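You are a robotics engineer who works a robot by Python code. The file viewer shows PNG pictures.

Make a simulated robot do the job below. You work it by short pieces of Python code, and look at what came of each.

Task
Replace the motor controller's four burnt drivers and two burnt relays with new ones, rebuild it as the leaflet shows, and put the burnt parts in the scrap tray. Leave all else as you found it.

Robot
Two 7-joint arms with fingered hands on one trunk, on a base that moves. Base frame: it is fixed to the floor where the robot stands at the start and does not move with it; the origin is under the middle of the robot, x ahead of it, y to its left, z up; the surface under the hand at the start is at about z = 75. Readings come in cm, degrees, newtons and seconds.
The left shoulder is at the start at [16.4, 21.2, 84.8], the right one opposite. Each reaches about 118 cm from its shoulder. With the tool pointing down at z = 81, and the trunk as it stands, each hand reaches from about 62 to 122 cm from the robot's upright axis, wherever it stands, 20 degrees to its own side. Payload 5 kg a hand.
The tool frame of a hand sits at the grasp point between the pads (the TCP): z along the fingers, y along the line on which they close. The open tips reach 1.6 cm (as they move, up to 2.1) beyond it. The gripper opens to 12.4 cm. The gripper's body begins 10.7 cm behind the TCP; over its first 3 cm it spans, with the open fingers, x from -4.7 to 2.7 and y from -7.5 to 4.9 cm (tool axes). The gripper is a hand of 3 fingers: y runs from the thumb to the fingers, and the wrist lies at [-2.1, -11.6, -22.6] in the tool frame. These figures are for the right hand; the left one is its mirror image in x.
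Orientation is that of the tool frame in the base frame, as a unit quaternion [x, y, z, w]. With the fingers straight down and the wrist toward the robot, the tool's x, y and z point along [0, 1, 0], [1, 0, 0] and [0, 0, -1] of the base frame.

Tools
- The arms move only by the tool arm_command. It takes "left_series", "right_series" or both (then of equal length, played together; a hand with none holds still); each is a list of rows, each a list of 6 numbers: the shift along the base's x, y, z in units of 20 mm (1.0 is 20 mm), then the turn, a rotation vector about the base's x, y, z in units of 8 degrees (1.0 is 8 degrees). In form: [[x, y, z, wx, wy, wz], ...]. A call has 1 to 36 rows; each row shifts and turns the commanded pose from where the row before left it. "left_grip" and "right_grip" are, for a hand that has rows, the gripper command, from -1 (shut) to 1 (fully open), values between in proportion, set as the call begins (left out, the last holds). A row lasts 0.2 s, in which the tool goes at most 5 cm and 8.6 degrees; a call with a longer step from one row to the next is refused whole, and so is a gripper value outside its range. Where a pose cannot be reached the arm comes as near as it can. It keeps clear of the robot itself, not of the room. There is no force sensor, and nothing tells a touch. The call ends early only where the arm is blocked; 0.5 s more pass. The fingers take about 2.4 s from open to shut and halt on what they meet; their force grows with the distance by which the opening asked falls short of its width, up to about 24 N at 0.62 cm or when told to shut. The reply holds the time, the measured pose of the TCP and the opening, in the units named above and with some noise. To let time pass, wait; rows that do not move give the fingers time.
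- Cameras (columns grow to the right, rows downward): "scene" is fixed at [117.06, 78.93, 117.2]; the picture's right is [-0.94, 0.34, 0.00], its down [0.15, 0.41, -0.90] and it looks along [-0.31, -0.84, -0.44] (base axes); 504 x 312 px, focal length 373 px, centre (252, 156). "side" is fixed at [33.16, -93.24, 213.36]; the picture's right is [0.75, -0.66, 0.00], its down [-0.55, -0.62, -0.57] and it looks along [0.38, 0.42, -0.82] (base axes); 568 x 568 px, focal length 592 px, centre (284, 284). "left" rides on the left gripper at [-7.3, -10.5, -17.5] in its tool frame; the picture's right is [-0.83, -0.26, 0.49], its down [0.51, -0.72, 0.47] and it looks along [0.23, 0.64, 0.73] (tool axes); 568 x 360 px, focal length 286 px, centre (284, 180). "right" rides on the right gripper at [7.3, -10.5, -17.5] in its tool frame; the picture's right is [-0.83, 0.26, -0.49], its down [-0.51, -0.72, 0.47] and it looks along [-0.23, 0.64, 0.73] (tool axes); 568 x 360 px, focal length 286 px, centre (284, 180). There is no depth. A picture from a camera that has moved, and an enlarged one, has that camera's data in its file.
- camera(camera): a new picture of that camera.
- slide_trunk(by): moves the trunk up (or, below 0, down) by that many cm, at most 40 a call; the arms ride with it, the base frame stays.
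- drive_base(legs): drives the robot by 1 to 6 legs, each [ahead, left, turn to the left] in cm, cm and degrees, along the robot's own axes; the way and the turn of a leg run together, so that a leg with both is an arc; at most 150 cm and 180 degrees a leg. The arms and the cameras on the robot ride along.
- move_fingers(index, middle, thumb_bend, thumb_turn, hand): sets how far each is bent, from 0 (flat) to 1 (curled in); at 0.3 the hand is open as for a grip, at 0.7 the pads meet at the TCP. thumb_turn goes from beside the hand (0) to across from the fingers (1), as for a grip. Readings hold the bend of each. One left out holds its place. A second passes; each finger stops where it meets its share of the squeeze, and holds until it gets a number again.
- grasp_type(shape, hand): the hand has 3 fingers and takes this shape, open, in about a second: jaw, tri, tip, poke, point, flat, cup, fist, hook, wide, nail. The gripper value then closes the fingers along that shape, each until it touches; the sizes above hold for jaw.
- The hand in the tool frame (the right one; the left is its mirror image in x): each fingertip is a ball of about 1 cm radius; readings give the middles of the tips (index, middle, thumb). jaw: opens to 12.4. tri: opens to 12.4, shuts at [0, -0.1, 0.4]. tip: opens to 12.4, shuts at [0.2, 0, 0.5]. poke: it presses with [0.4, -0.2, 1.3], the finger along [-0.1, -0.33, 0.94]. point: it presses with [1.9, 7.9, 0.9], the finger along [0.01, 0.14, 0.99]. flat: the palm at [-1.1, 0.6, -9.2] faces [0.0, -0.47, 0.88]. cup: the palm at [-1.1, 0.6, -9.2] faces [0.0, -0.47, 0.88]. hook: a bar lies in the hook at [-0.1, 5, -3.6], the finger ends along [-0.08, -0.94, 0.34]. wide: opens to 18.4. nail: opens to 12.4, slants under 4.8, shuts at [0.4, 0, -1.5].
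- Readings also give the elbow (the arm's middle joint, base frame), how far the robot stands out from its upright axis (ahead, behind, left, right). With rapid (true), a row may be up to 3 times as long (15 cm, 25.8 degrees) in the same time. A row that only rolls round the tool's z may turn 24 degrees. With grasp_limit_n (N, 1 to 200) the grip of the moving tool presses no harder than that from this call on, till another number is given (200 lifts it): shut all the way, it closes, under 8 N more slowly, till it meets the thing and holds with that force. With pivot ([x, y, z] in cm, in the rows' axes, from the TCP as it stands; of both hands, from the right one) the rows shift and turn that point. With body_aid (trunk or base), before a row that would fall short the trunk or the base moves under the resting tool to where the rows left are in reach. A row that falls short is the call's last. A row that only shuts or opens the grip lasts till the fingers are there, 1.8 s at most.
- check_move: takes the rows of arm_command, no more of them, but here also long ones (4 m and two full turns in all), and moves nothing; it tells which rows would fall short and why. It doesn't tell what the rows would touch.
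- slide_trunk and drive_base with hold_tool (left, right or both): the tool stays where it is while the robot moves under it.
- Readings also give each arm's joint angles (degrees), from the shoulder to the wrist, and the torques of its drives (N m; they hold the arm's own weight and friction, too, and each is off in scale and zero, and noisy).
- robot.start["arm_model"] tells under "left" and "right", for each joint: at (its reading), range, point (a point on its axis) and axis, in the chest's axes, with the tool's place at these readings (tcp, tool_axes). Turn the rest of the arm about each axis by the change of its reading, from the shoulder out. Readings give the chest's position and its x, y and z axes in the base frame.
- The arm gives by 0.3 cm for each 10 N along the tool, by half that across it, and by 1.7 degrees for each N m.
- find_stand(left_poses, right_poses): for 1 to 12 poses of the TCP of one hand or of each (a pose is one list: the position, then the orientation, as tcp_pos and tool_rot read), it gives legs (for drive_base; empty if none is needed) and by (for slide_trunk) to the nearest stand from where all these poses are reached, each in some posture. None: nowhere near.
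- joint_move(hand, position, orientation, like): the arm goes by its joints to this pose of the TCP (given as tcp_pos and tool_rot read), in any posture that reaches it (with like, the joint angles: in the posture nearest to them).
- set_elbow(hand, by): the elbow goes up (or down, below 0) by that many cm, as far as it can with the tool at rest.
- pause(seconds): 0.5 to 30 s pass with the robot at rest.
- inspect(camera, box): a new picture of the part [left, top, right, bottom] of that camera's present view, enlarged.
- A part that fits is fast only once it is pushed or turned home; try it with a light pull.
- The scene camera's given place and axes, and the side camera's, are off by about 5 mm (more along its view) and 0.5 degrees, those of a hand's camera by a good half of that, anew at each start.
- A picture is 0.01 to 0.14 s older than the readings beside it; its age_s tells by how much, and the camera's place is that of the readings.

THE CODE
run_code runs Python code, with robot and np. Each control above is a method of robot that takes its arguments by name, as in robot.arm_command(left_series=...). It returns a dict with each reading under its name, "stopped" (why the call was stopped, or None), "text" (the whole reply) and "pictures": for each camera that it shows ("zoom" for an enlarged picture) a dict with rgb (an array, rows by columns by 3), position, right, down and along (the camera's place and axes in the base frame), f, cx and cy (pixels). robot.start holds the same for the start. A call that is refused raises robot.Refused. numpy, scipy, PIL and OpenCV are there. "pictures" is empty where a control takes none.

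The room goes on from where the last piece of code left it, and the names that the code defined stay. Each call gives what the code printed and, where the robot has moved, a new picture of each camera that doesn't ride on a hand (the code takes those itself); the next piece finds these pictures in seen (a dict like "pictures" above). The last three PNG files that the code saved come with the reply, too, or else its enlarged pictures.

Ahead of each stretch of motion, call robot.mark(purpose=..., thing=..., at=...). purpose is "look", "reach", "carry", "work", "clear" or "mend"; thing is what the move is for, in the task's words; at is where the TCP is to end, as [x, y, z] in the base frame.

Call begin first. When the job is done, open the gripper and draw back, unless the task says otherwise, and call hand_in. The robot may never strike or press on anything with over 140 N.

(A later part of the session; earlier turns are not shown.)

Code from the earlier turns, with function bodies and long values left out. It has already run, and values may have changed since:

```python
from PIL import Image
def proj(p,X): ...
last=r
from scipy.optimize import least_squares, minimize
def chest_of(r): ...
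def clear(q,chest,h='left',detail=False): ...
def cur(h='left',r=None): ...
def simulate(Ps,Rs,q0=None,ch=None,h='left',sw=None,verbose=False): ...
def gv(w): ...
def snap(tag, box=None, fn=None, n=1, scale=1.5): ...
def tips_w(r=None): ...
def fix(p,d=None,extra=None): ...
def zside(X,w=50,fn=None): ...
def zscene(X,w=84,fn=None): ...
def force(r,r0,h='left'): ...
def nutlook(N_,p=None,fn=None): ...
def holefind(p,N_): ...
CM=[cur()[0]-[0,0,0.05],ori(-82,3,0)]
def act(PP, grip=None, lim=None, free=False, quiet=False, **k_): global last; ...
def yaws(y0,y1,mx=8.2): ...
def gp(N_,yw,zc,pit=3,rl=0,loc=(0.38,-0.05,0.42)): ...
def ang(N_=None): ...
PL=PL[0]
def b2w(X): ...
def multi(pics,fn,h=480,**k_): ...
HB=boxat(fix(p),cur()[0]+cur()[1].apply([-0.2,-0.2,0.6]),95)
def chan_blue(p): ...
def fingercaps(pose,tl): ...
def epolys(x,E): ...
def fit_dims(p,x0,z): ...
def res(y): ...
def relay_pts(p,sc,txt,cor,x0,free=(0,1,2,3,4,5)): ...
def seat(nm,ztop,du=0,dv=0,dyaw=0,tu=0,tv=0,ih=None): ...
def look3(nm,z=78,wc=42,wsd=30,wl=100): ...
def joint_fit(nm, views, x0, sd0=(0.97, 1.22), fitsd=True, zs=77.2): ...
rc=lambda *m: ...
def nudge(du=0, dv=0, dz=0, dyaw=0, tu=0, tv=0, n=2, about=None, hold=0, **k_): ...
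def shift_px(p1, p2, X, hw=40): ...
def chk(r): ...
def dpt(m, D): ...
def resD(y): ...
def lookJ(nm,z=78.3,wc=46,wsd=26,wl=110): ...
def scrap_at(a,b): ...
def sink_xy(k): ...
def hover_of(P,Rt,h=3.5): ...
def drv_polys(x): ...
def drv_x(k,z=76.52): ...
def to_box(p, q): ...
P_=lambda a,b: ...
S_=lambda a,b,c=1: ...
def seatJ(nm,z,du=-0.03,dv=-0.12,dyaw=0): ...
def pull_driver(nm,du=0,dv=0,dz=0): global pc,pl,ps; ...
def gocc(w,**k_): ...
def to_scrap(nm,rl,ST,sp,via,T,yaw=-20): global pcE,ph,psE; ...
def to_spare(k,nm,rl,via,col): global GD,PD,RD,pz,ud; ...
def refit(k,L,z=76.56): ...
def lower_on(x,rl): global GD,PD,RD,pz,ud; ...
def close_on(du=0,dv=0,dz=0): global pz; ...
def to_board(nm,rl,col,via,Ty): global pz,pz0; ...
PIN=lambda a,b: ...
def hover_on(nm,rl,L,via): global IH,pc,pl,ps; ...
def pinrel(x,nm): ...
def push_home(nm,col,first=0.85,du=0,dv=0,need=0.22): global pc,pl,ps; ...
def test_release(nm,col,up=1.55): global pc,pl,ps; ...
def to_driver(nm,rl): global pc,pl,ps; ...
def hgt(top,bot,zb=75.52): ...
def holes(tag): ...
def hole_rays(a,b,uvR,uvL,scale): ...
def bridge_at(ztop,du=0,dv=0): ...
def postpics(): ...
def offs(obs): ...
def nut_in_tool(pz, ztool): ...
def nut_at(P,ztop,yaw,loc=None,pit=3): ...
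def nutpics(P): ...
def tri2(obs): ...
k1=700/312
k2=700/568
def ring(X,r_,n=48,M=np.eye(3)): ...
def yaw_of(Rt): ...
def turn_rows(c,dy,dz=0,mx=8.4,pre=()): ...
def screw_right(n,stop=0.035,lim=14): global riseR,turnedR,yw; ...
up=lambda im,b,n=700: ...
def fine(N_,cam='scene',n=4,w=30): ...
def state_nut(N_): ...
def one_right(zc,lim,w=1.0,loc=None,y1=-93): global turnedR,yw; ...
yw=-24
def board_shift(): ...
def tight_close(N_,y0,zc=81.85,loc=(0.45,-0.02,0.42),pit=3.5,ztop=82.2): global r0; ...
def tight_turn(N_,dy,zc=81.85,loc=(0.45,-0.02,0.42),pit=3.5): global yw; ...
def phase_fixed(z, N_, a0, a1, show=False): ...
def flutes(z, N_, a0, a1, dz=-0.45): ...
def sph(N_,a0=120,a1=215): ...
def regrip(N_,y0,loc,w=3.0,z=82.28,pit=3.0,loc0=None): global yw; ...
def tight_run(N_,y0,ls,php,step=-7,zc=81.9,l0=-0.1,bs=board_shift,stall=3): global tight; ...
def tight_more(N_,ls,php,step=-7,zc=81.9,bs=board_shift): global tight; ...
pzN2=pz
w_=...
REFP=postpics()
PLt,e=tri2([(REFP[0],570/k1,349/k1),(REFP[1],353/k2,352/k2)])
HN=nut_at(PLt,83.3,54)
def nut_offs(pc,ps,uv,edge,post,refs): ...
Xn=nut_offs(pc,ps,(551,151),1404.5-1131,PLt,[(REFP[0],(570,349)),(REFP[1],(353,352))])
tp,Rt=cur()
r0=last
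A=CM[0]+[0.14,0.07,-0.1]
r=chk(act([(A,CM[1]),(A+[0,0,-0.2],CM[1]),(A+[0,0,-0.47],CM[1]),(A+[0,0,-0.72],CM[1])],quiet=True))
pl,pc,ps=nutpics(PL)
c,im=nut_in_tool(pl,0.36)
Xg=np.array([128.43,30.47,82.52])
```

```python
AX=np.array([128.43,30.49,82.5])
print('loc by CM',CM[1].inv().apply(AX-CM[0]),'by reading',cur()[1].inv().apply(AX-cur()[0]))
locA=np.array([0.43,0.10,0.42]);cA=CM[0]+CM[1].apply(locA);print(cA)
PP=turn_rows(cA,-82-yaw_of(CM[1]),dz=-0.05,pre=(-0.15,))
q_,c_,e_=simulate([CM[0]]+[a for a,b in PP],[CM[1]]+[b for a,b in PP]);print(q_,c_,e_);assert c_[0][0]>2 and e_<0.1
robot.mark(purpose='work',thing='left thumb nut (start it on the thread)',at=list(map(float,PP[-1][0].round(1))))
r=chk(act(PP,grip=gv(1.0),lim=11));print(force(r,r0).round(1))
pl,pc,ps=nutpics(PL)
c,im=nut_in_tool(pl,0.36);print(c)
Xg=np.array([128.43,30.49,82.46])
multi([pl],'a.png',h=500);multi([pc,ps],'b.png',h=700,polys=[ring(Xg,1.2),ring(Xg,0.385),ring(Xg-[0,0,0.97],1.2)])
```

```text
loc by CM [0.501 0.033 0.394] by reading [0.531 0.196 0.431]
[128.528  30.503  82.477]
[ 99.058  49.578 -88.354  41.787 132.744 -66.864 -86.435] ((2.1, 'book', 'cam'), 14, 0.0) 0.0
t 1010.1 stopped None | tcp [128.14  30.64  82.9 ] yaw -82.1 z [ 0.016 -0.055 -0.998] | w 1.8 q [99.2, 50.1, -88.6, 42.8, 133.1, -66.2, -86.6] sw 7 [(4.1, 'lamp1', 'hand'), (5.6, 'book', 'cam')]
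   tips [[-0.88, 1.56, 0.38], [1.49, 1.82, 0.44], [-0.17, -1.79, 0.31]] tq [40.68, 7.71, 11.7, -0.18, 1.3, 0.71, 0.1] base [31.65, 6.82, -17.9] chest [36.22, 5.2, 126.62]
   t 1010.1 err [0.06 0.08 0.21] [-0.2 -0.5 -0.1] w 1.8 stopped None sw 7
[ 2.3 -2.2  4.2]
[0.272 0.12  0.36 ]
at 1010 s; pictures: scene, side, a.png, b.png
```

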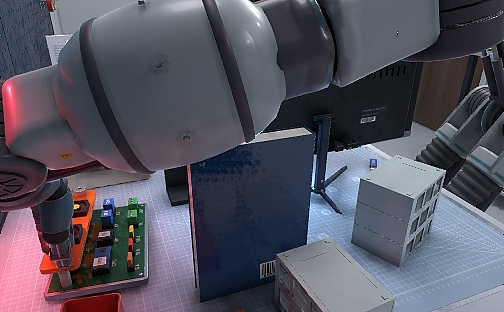

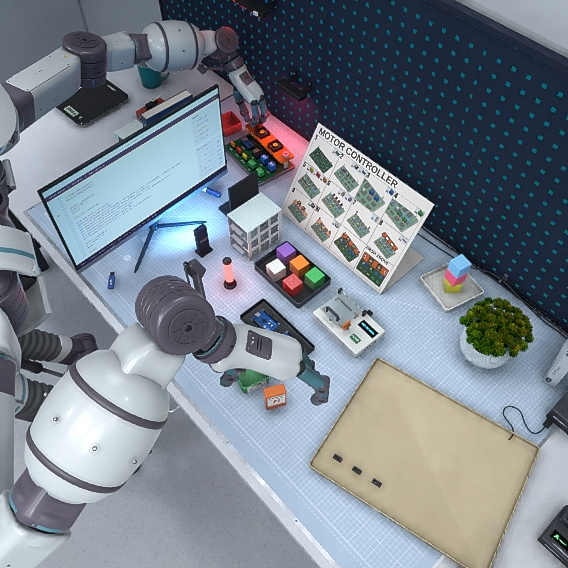

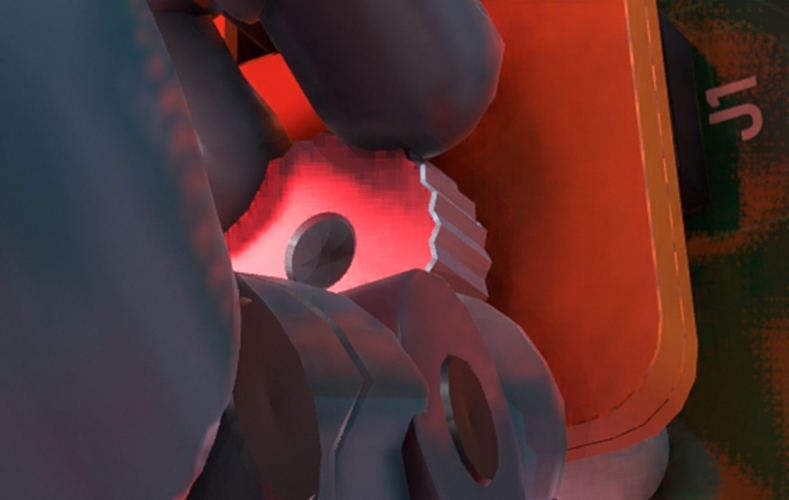

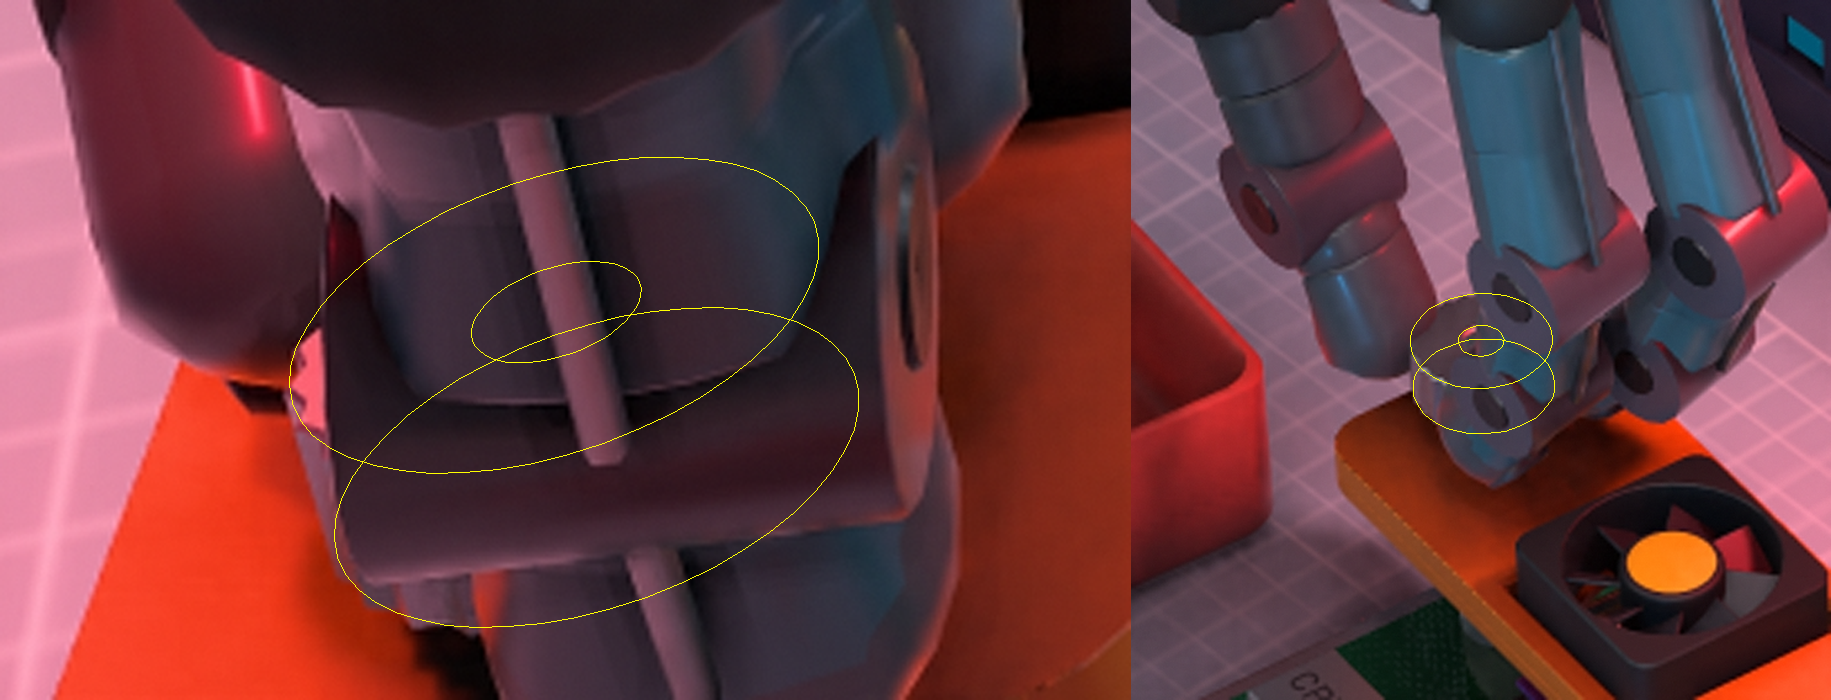

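```python
pc1,pl1=pc,pl;r1=last
robot.mark(purpose='work',thing='left thumb nut (light pull: has the thread caught)',at=list(map(float,(CM[0]+[0,0,0.4]).round(1))))
r=chk(act([(CM[0]+[0,0,0.22],CM[1]),(CM[0]+[0,0,0.44],CM[1])],quiet=True));print(force(r,r1).round(1),r['left_fingertips'])
pl,pc,ps=nutpics(PL)
multi([pl1,pl],'a.png',h=500);multi([pc1,pc],'b.png',h=560,polys=[ring(Xg,1.2),ring(Xg-[0,0,0.95],1.2)])
```

```text
t 1010.6 err [-0.14 -0.02 -0.19] [-0.  -0.1 -0.1] w 1.75 stopped None sw 7
[-0.5  0.9  7. ] [[-0.88, 1.56, 0.38], [1.49, 1.82, 0.44], [-0.17, -1.79, 0.31]]
at 1011 s; pictures: scene, side, a.png, b.png
```

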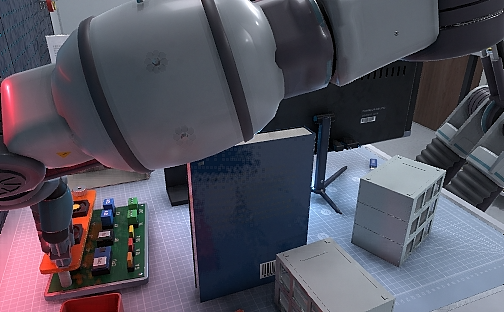

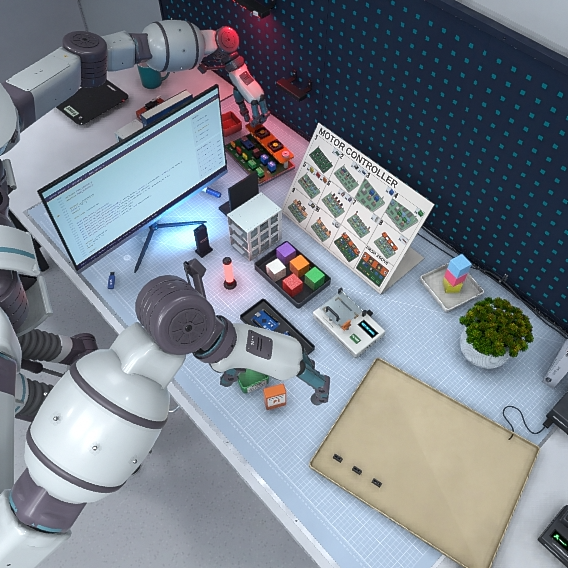

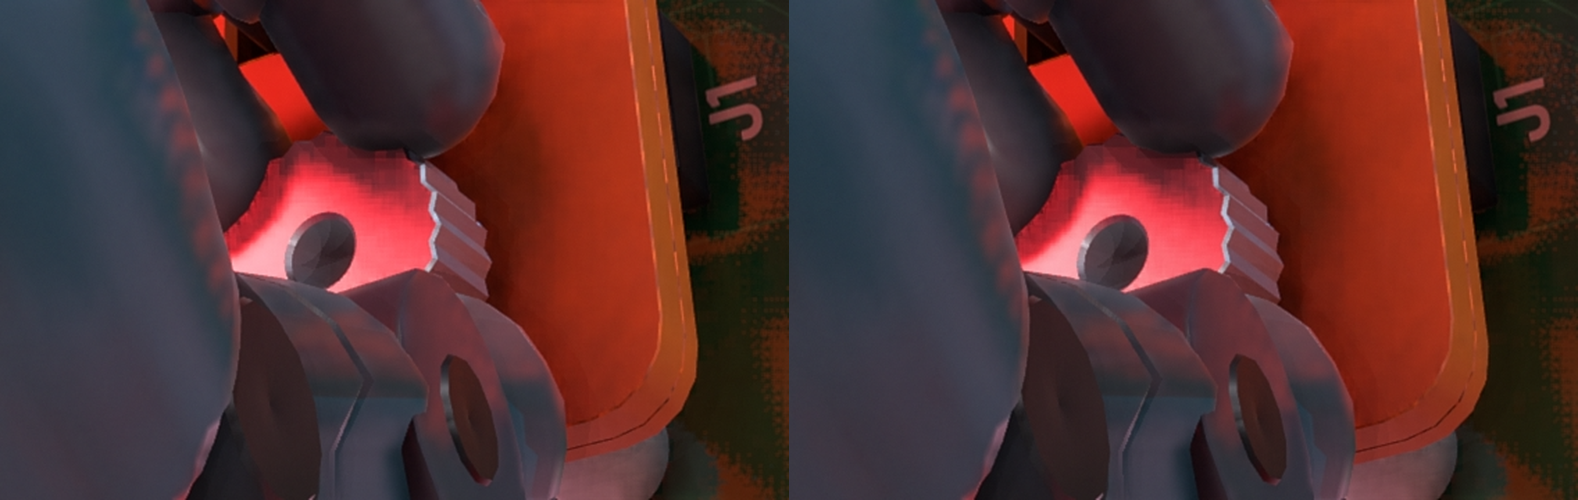

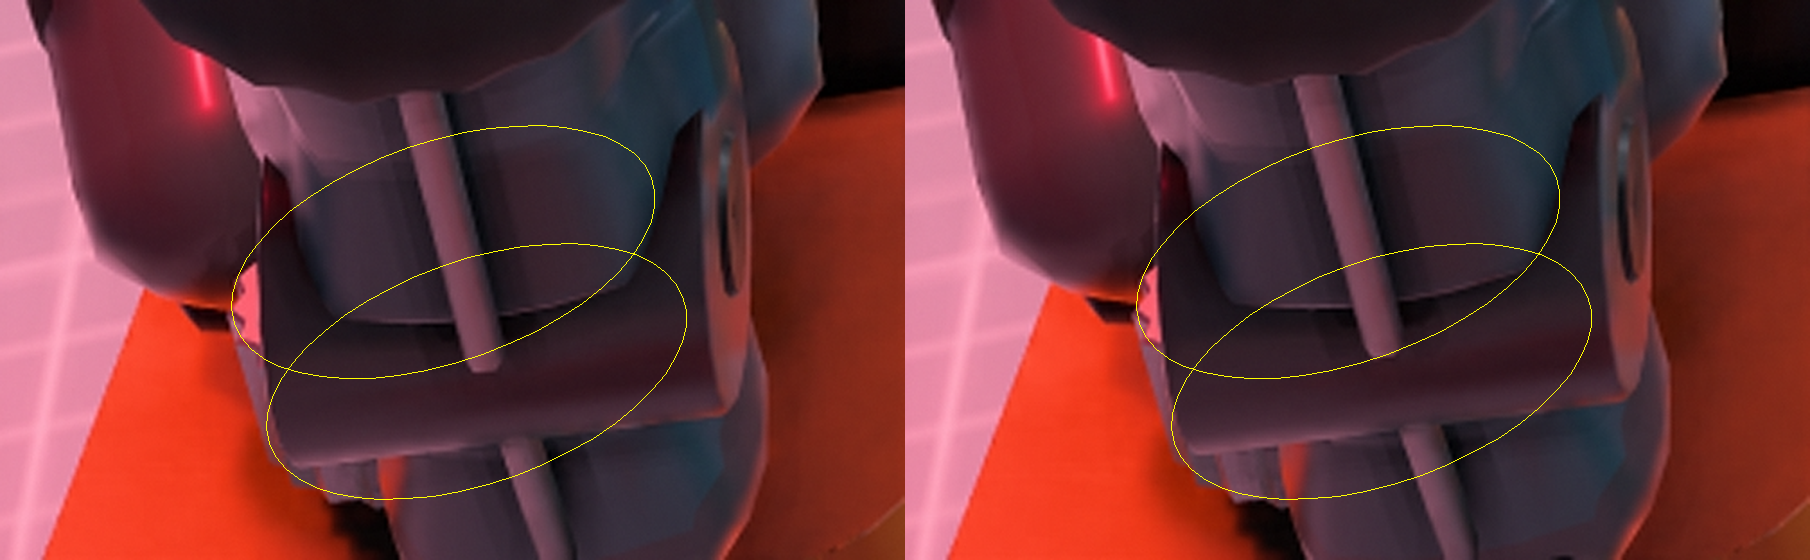

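```python
NLx=np.array([128.43,30.49,82.07])
def lp(y,z,opn):
    return gp(NLx,y,z,loc=(0.36,(-0.02+0.24*np.clip((20-y)/60,0,1)) if opn else -0.04,0.42))
def backL(y1,y0,z,w=2.7):
    s=np.sign(y0-y1);PP=[lp(y1+0.3*s,z,True),lp(y1+0.6*s,z,True)]+[lp(y,z,True) for y in yaws(y1,y0,8.4)]
    return act(PP,grip=gv(w),free=True,quiet=True)
def strokeL(y0,y1,z,lim,w=1.0):
    PP=[lp(y0,z,False),lp(y0-0.3,z,False)]+[lp(y,z,False) for y in yaws(y0,y1,8.4)]
    return act(PP,grip=gv(w),lim=lim,quiet=True)
def measL(guess):
    z=zscene(NLx+[0,0,guess],w=40);p_=fix(z);c,_=holefind(p_,NLx+[0,0,guess]);O=np.array(p_['position']);d=c-O;u=d[:2]/np.linalg.norm(d[:2]);e=c[:2]-NLx[:2]
    return guess+(e@u)*(-d[2]/np.linalg.norm(d[:2])),e@np.array([-u[1],u[0]]),z['rgb']
riseL=0.37;turnedL=136
def screw_left(n,stop=0.07,lim=15):
    global yw,riseL,turnedL
    IM=[]
    for i in range(n):
        zc=max(82.2,82.07+riseL-0.22)
        robot.mark(purpose='reach',thing='left thumb nut (next stroke)',at=[float(x) for x in lp(54,zc,True)[0]])
        r=backL(-82,54,zc+0.08);yw=54;c2=clear(last['left_joint angles'],chest_of(last),'left',True)[0]
        a,l,im=measL(riseL);IM.append(im);d=a-riseL;riseL=a
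        print('turned',turnedL,'rise %.3f (%+.3f) lateral %.3f'%(a,d,l),c2)
        if r['stopped'] or abs(l)>0.07 or a<stop or (turnedL>136 and not -0.06<d<-0.012) or abs(d)>0.08 or c2[0]<1.5:break
        robot.mark(purpose='work',thing='left thumb nut (screw on)',at=[float(x) for x in lp(-82,zc,False)[0]])
        r=strokeL(54,-82,zc,lim);yw=-82;turnedL+=136;c1=clear(last['left_joint angles'],chest_of(last),'left',True)[0];print('     ',c1,tips_w()[:,2].round(2),'thumb x',last['left_fingertips'][2][0])
        if r['stopped'] or c1[0]<1.5:break
    if IM:Image.fromarray(np.hstack(IM[-3:])).save('c2.png')
screw_left(2,lim=13)
```

```text
t 1014.9 err [-0.07 -0.01 -0.03] [ 0.2 -0.3 -0. ] w 2.7 stopped None sw 17
turned 136 rise 0.364 (-0.006) lateral -0.018 (4.1, 'lamp1', 'hand')
   t 1019.1 err [-0.22  0.12  0.06] [-0.1 -0.   0. ] w 1.37 stopped None sw 5
      (4.2, 'lamp1', 'hand') [82.25 82.27 82.13] thumb x -0.04
   t 1023.4 err [ 0.04 -0.04  0.12] [-0.1  0.  -0. ] w 2.6 stopped None sw 13
turned 272 rise 0.334 (-0.030) lateral -0.018 (4.3, 'lamp1', 'hand')
   t 1027.5 err [-0.05  0.24  0.01] [-0.3 -0.  -0.2] w 1.8 stopped None sw 5
      (4.4, 'lamp1', 'hand') [82.34 82.32 82.3 ] thumb x 0.04
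at 1028 s; pictures: scene, side, c2.png
```

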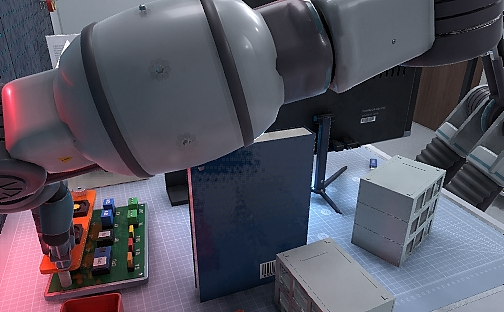

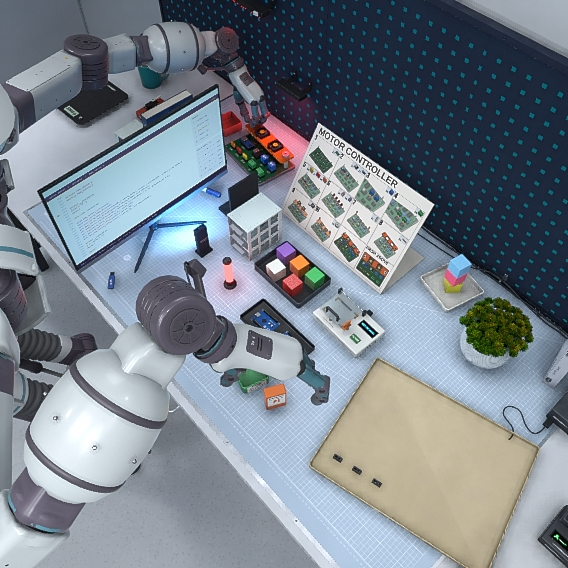

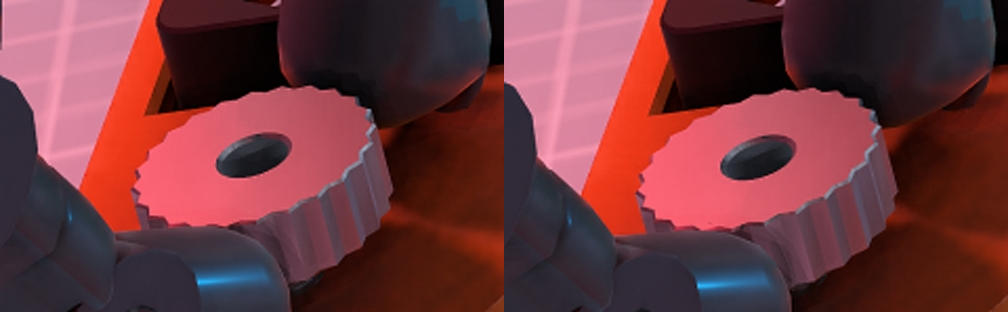

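```python
screw_left(5,lim=15)
```

```text
t 1031.8 err [-0.05  0.19 -0.03] [ 0.2 -0.1 -0.1] w 2.87 stopped None sw 13
turned 408 rise 0.298 (-0.036) lateral -0.016 (4.3, 'lamp1', 'hand')
   t 1036.3 err [-0.08  0.22  0.03] [ 0.  -0.2  0. ] w 1.76 stopped None sw 4
      (4.2, 'lamp1', 'hand') [82.25 82.29 82.25] thumb x -0.07
   t 1040.5 err [-0.08  0.11 -0.01] [ 0.1 -0.1  0.1] w 2.69 stopped None sw 16
turned 544 rise 0.266 (-0.032) lateral -0.013 (4.3, 'lamp1', 'hand')
   t 1044.6 err [-0.1   0.09  0.06] [ 0.3 -0.1  0. ] w 1.48 stopped None sw 5
      (4.4, 'lamp1', 'hand') [82.31 82.37 82.23] thumb x -0.12
   t 1048.8 err [-0.05 -0.04  0.05] [-0.3 -0.1 -0.2] w 2.6 stopped None sw 16
turned 680 rise 0.239 (-0.027) lateral -0.011 (4.4, 'lamp1', 'hand')
   t 1053.1 err [-0.1   0.13  0.01] [ 0.  -0.2  0.2] w 1.66 stopped None sw 7
      (4.4, 'lamp1', 'hand') [82.28 82.33 82.3 ] thumb x -0.1
   t 1057.3 err [0.08 0.05 0.01] [-0.1  0.   0.2] w 2.7 stopped None sw 15
turned 816 rise 0.201 (-0.038) lateral -0.015 (4.3, 'lamp1', 'hand')
   t 1061.5 err [-0.09  0.21 -0.14] [-0.2 -0.2 -0.1] w 1.77 stopped None sw 5
      (4.3, 'lamp1', 'hand') [82.09 82.19 82.08] thumb x -0.14
   t 1065.7 err [-0.    0.14 -0.04] [ 0.2 -0.1  0. ] w 2.72 stopped None sw 15
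turned 952 rise 0.169 (-0.033) lateral -0.013 (4.3, 'lamp1', 'hand')
   t 1069.9 err [-0.22  0.03 -0.21] [-0.2 -0.6 -0.1] w 1.63 stopped None sw 4
      (4.4, 'lamp1', 'hand') [82.06 82.14 82.01] thumb x 0.01
at 1070 s; pictures: scene, side, c2.png
```

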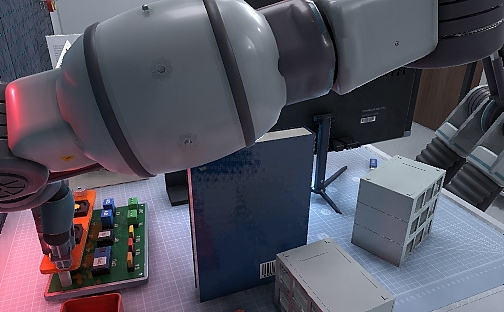

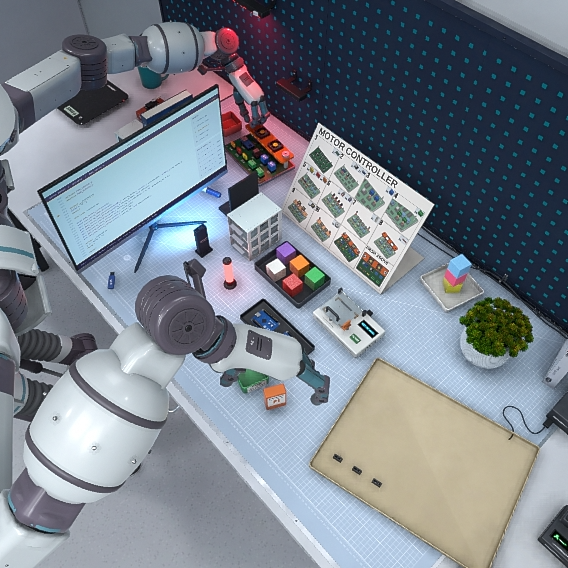

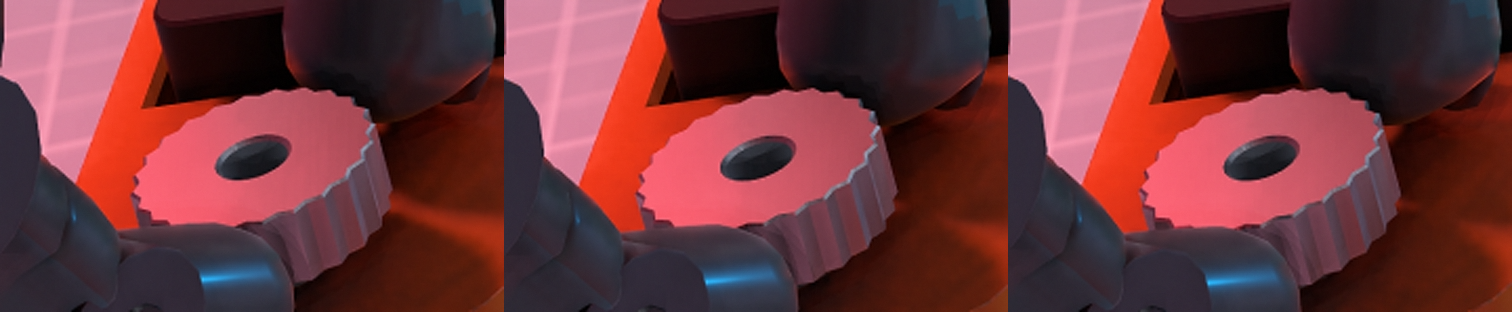

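```python
screw_left(5,stop=0.052,lim=16)
print(yw,riseL)
pl,im,ph=nutlook(NLx+[0,0,riseL],fn='n.png');print(fine(NLx,'scene',w=34))
```

```text
t 1074.1 err [ 0.01 -0.05 -0.04] [-0.3 -0.1 -0.3] w 2.79 stopped None sw 14
turned 1088 rise 0.133 (-0.035) lateral -0.012 (4.3, 'lamp1', 'hand')
   t 1078.3 err [0.01 0.06 0.01] [-0.3 -0.6  0. ] w 1.54 stopped None sw 4
      (4.2, 'lamp1', 'hand') [82.28 82.32 82.22] thumb x -0.14
   t 1082.4 err [-0.04 -0.01  0.02] [0.  0.1 0.4] w 2.74 stopped None sw 14
turned 1224 rise 0.101 (-0.033) lateral -0.013 (4.2, 'lamp1', 'hand')
   t 1086.6 err [-0.14  0.12 -0.08] [-0.2 -0.4 -0.1] w 1.66 stopped None sw 4
      (4.2, 'lamp1', 'hand') [82.21 82.22 82.16] thumb x -0.14
   t 1090.8 err [-0.15  0.08 -0.12] [-0.2  0.2 -0.1] w 2.77 stopped None sw 14
turned 1360 rise 0.068 (-0.033) lateral -0.013 (4.3, 'lamp1', 'hand')
   t 1095.2 err [-0.21  0.18  0.06] [-0.3 -0.3  0.2] w 1.62 stopped None sw 4
      (4.4, 'lamp1', 'hand') [82.33 82.41 82.33] thumb x -0.16
   t 1099.5 err [-0.13  0.07  0.03] [0.2 0.2 0.1] w 2.81 stopped None sw 14
turned 1496 rise 0.042 (-0.026) lateral -0.007 (4.3, 'lamp1', 'hand')
54 0.04208190927496868
hole offset (x,y) [-0.096  0.004] tooth phase 4.75 contrast 0.30
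(array([ 0.038, -0.007]), array([0.004, 0.003]))
at 1099 s; pictures: scene, side, c2.png, n.png
```

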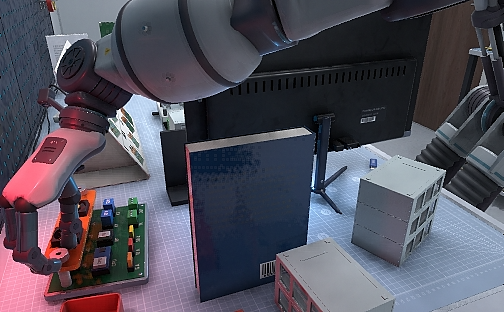

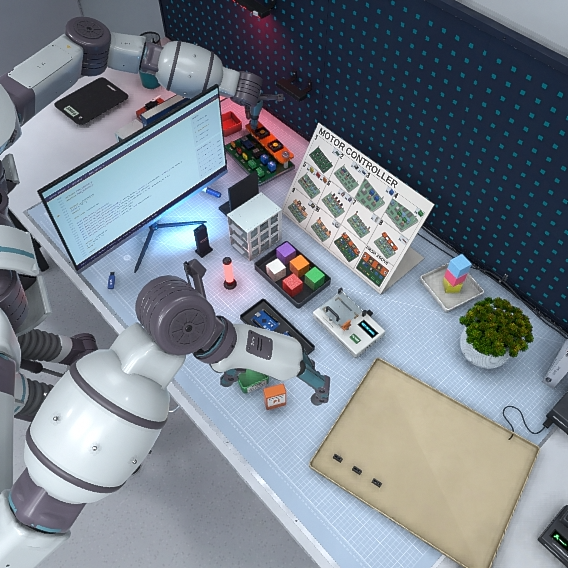

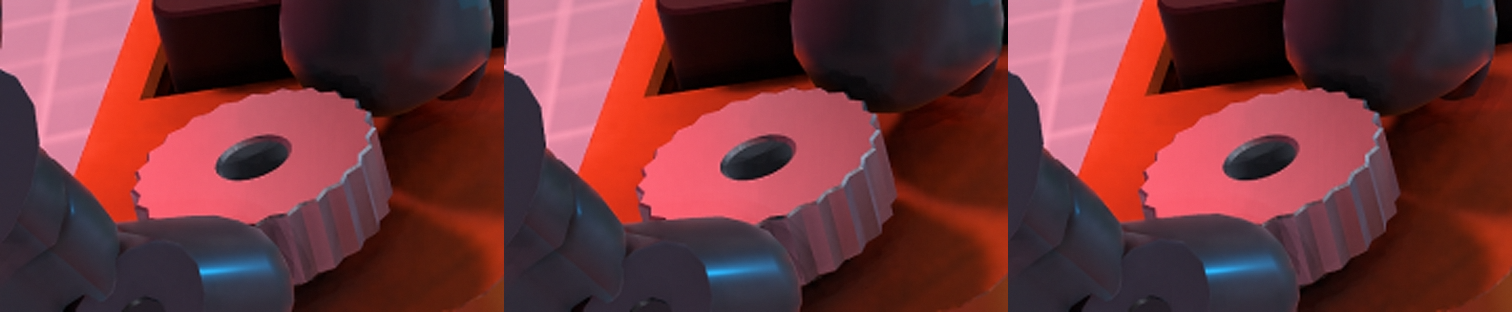

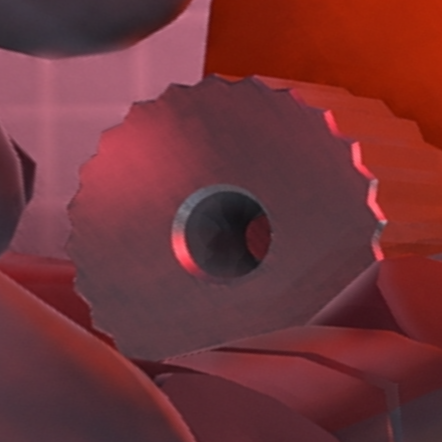

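```python
robot.mark(purpose='work',thing='left thumb nut (screw on)',at=[float(x) for x in lp(-82,82.15,False)[0]])
BREF=zscene(b2w([-4,4,78]),w=110)
r=chk(strokeL(54,-82,82.15,17));yw=-82;ang(NLx);print(r['left_fingertips'],force(r,r0).round(1))
a_=nutlook(NLx)
LTC=(-0.1,-0.02,0.42)
robot.mark(purpose='reach',thing='left thumb nut (fresh grip)',at=[float(x) for x in gp(NLx,5,82.25,loc=LTC)[0]])
ys=yaws(-82,5,8.4);PP=[lp(-81.7,82.25,True),lp(-81.4,82.28,True)]
for i,y in enumerate(ys):
    t=np.clip((i+1-len(ys)+6)/6,0,1);PP.append(gp(NLx,y,82.28,loc=(0.36+(LTC[0]-0.36)*t,0.22*(1-t),0.42)))
r=chk(act(PP,grip=gv(3.0),free=True,quiet=True));yw=5
pl,im,ph=nutlook(NLx,fn='n.png');print(fine(NLx,'scene',w=34))
pl,pc,ps=nutpics(PL);multi([pc,ps],'b.png',h=700)
```

```text
t 1103.7 err [-0.12  0.1   0.65] [-0.2 -0.   0.3] w 1.15 stopped None sw 4
  bend [0.7, 0.67, 0.66, 1.0] ang [-138.  -47.  142.] rad [1.66 1.76 1.57] z [82.92 82.87 82.99] nut in tool [0.46 0.03] thumb x -0.63
[[-0.92, 1.0, 0.36], [1.47, 1.52, 0.44], [-0.63, -1.04, 0.17]] [ 4.1 -3.2 -3.8]
hole offset (x,y) [-0.277 -0.058] tooth phase 9.5 contrast 0.10
   t 1107.0 err [ 0.05  0.03 -0.11] [-0.1 -0.1 -0.2] w 3.03 stopped None sw 19
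hole offset (x,y) [-0.123  0.035] tooth phase 2.5 contrast 0.50
(array([ 0.03 , -0.008]), array([0.004, 0.003]))
at 1107 s; pictures: scene, side, n.png, b.png
```

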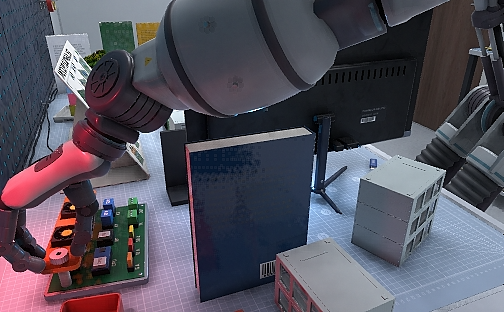

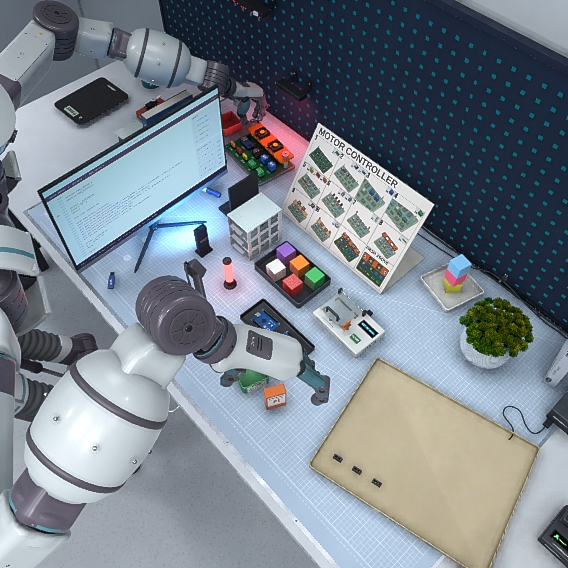

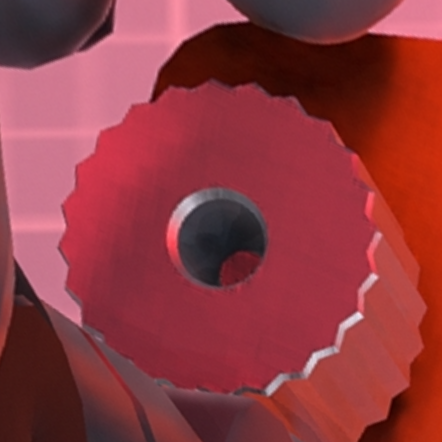

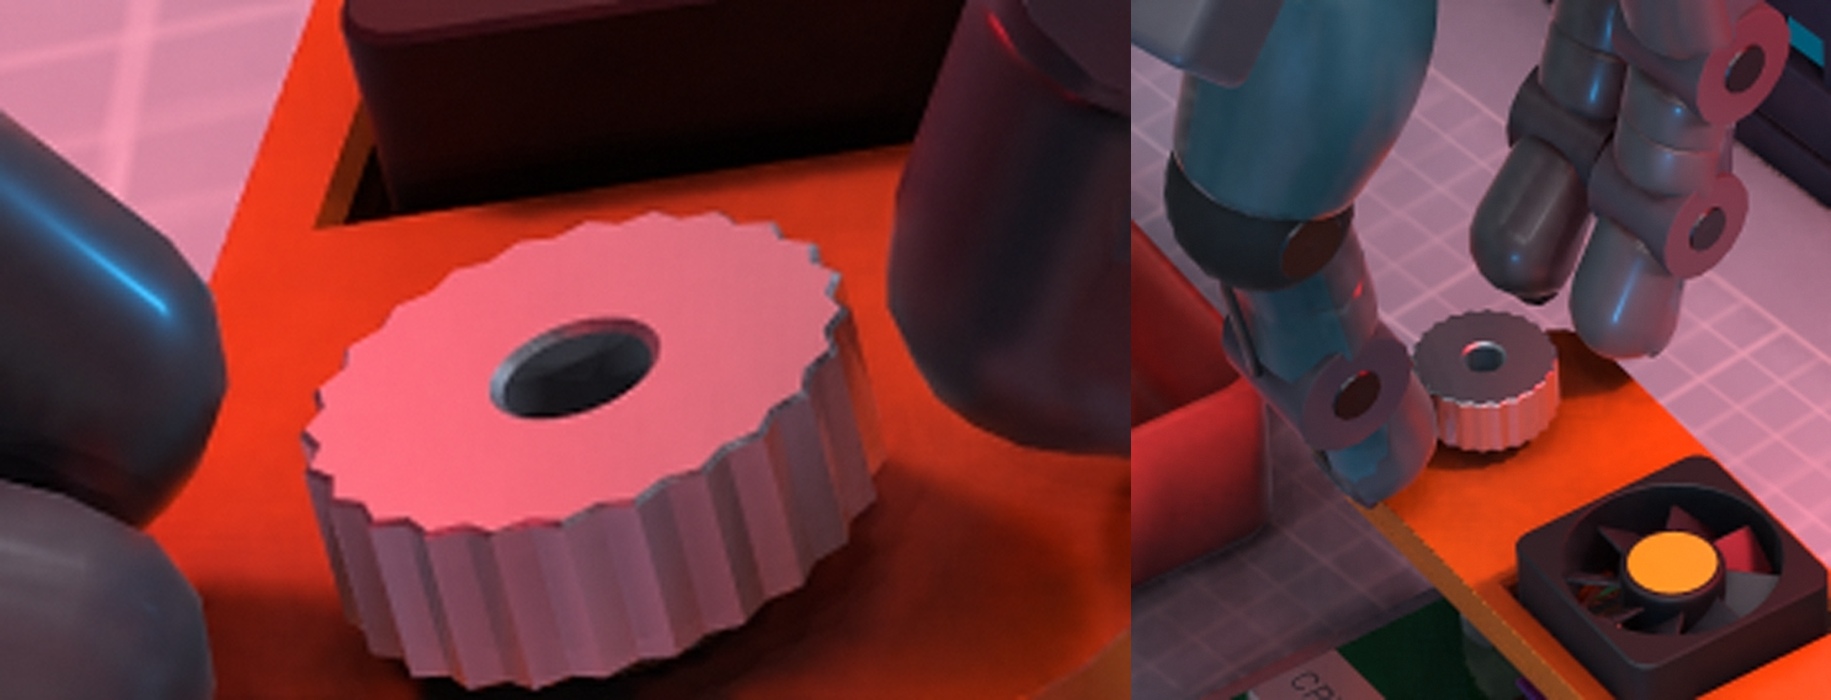

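```python
tight=0.0;php=2.5
def board_shift():
    z=zscene(b2w([-4,4,78]),w=110);s1=shift_px(BREF,z,b2w([-9.5,7.5,78]),22);s2=shift_px(BREF,z,b2w([-9.5,-0.5,78]),18);return s1,s2
robot.mark(purpose='work',thing='left thumb nut (tighten)',at=[float(x) for x in gp(NLx,-75,81.9)[0]])
r0=last
r=chk(act([gp(NLx,5,z,pit=3.0,loc=LTC) for z in (82.24,82.12,81.98,81.88)],grip=gv(0.3),lim=200,quiet=True));ang(NLx);print('  F',force(last,r0).round(1),r['left_fingertips'])
assert r['left_grip_width']<2.3
a=tight_turn(NLx,-14,zc=81.88,loc=(-0.08,-0.02,0.42),pit=3.0);d=(php-a[2]+2.5)%15-2.5;php=a[2];tight+=d;print('turned',d)
php=tight_more(NLx,[0.0,0.05,0.07,0.07],php,zc=81.88,bs=board_shift)
```

```text
t 1108.2 err [-0.11 -0.24  0.12] [-0.2 -0.2 -0.3] w 1.43 stopped None sw 19
  bend [0.69, 0.7, 0.64, 1.0] ang [ -34.   65. -167.] rad [1.68 1.71 1.67] z [82.08 82.21 82.18] nut in tool [0.13 0.11] thumb x -0.1
  F [ 2.8  3.  -3.9] [[-0.92, 1.42, 0.42], [1.62, 0.96, 0.26], [-0.1, -1.53, 0.16]]
   t 1109.1 err [-0.29 -0.42 -0.01] [ 0.3 -0.2 -0. ] w 0.76 stopped None sw 20
  bend [0.71, 0.69, 0.67, 1.0] ang [ -76.   45. -155.] rad [1.44 1.48 1.75] z [82.   81.91 82.05] nut in tool [0.38 0.21] thumb x -0.6
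  F [ 4.3  5.3 -2.8] [[-0.95, 0.76, 0.33], [1.58, 1.06, 0.45], [-0.6, -1.24, 0.17]] tq [-1.26, -0.35, -0.11] board ((array([0., 0.]), 0.99), (array([0., 0.]), 1.0))
hole offset (x,y) [0.254 0.362] tooth phase 10.75 contrast 0.05
turned 6.75
   t 1109.8 err [-0.08 -0.87  0.1 ] [-0.1 -0.1 -0.1] w 0.43 stopped None sw 22
  bend [0.72, 0.68, 0.68, 0.99] ang [ -85.   15. -123.] rad [1.77 1.65 1.82] z [82.21 81.85 82.34] nut in tool [ 0.86 -0.18] thumb x -0.88
  F [ 5.1  9.  -5.2] [[-0.79, 0.47, 0.22], [1.71, 1.22, 0.62], [-0.88, -0.71, 0.02]] tq [-1.65, -1.14, -0.4] board ((array([0., 0.]), 0.99), (array([0., 0.]), 1.0))
hole offset (x,y) [ 0.281 -0.058] tooth phase 2.75 contrast 0.05
   nut turned 8.0 total 14.75 yaw -16
at 1110 s; pictures: scene, side, n.png
```

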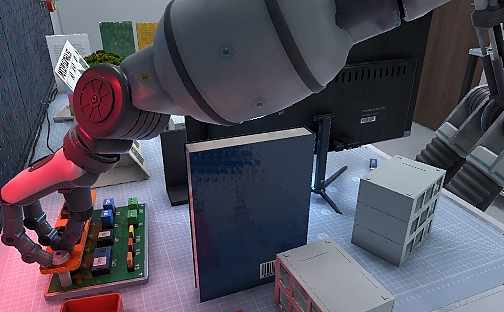

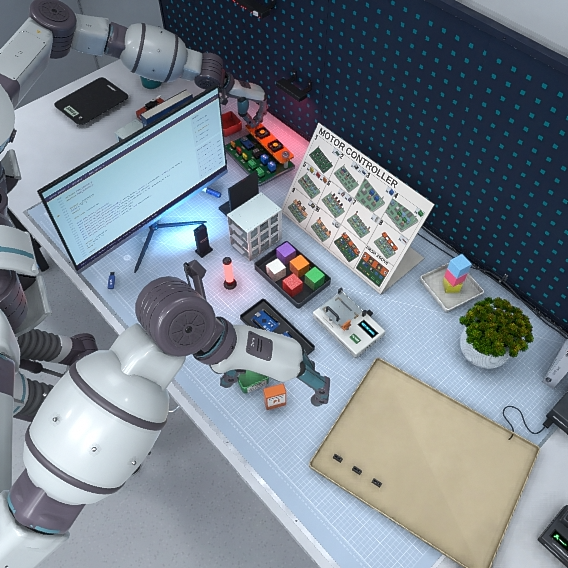

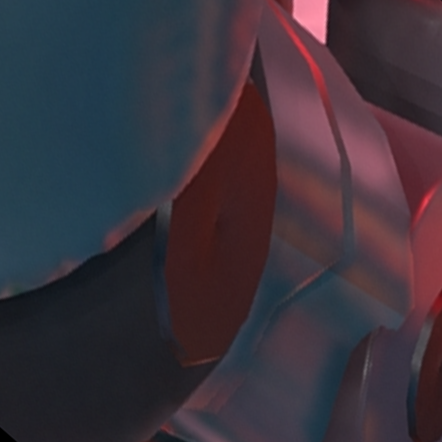

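```python
pl,pc,ps=snap('nh',HB),zscene(NLx,w=70),zside(NLx,w=26)
tc=[(t,0.9) for t in tips_w()]
multi([pl],'a.png',h=500);multi([pc,ps],'b.png',h=700,circles=tc,polys=[ring(NLx,1.2)]);print(tips_w(),fine(NLx,'scene',w=34))
```

```text
[[128.593  28.727  82.207]
 [130.027  30.915  81.846]
 [127.426  28.971  82.342]] (array([ 0.027, -0.003]), array([0.005, 0.002]))
at 1110 s; pictures: a.png, b.png
```

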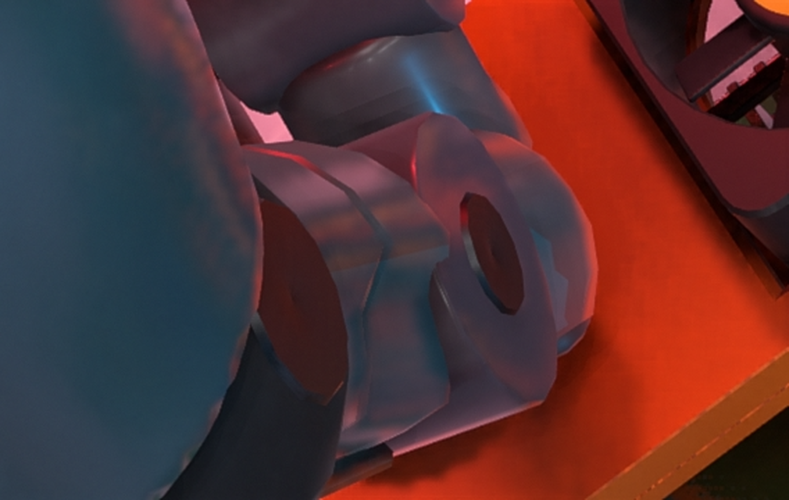

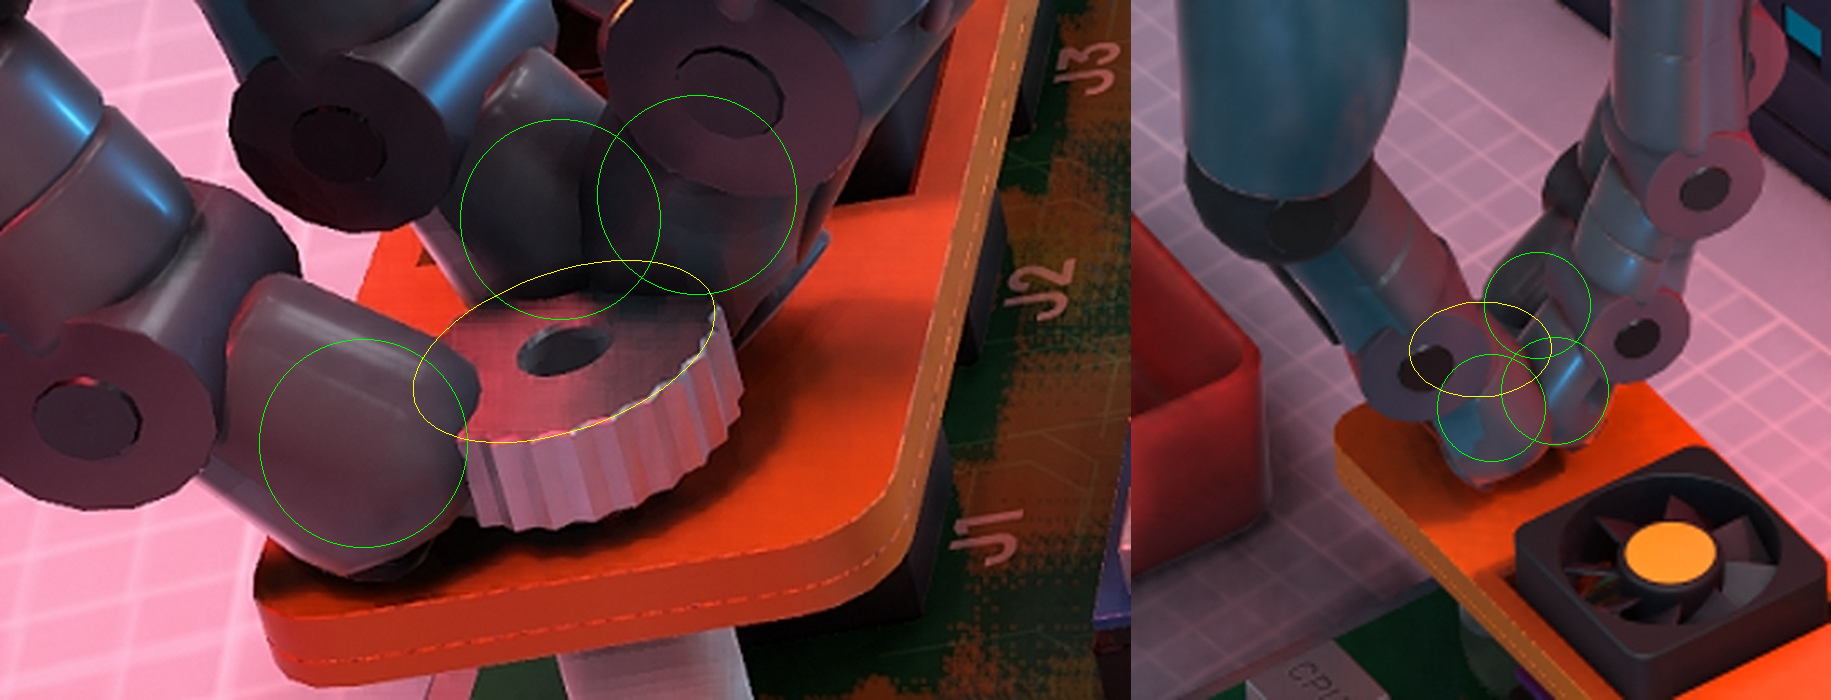

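```python
ys=np.arange(-35,-106,-7.);PP=[gp(NLx,y,81.9,loc=LTC) for y in ys]
print(simulate([CM[0]]+[a for a,b in PP],[CM[1]]+[b for a,b in PP],verbose=True))
r=regrip(NLx,-36,LTC,loc0=(0.1,0.0,0.42),z=82.25)
pl,im,php=nutlook(NLx,fn='n.png');print(fine(NLx,'scene',w=34),last['left_fingertips'])
pl,pc,ps=nutpics(PL);multi([pc,ps],'b.png',h=600)
```

```text
1 [128.486  30.573  82.32 ] [103.  61. -99.  70. 101. -30. -15.] 0.0 14 [(3.4, 'lamp1', 'hand'), (3.8, 'book', 'cam')]
2 [128.495  30.566  82.32 ] [100.  61. -94.  67. 110. -34. -30.] 0.0 11 [(2.8, 'book', 'cam'), (3.3, 'lamp1', 'hand')]
3 [128.504  30.557  82.32 ] [ 97.  59. -90.  63. 116. -39. -43.] 0.0 9 [(2.3, 'book', 'cam'), (3.3, 'lamp1', 'hand')]
4 [128.512  30.548  82.32 ] [ 96.  58. -86.  59. 121. -45. -54.] 0.0 7 [(2.5, 'book', 'cam'), (3.4, 'lamp1', 'hand')]
5 [128.518  30.537  82.32 ] [ 95.  56. -84.  54. 124. -51. -64.] 0.0 5 [(3.2, 'book', 'cam'), (3.4, 'lamp1', 'hand')]
6 [128.523  30.526  82.32 ] [ 95.  53. -82.  49. 126. -57. -73.] 0.0 3 [(3.6, 'lamp1', 'hand'), (4.1, 'book', 'cam')]
7 [128.527  30.514  82.32 ] [ 95.  50. -81.  43. 127. -64. -81.] 0.0 2 [(3.8, 'lamp1', 'hand'), (4.9, 'book', 'fore15')]
8 [128.529  30.502  82.32 ] [ 96.  47. -81.  36. 128. -71. -89.] 0.0 1 [(4.0, 'lamp1', 'hand'), (4.5, 'book', 'fore19')]
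9 [128.53  30.49  82.32] [ 97.  42. -81.  27. 128. -79. -97.] 0.0 0 [(3.8, 'book', 'fore19'), (3.9, 'lamp1', 'hand')]
10 [128.529  30.478  82.32 ] [  99.   33.  -82.    9.  127.  -89. -110.] 0.13 -2 [(3.3, 'book', 'fore19'), (3.8, 'wall', 'wrist')]
11 [128.527  30.466  82.32 ] [  99.   32.  -82.    9.  126.  -91. -115.] 1.12 -58 [(3.6, 'book', 'fore19'), (3.6, 'wall', 'wrist')]
(array([  99.415,   32.387,  -82.164,    8.939,  125.547,  -91.466, -115.043]), ((2.3, 'book', 'cam'), 3, 0.0), 1.12)
   t 1111.5 err [ 0.05  0.02 -0.05] [ 0.1  0.1 -0.1] w 3.11 stopped None sw 17
hole offset (x,y) [-0.088  0.065] tooth phase 5.0 contrast 0.51
(array([ 0.027, -0.007]), array([0.004, 0.003])) [[-0.8, 2.5, 0.5], [1.46, 2.56, 0.51], [0.03, -2.65, 0.47]]
at 1111 s; pictures: scene, side, n.png, b.png
```

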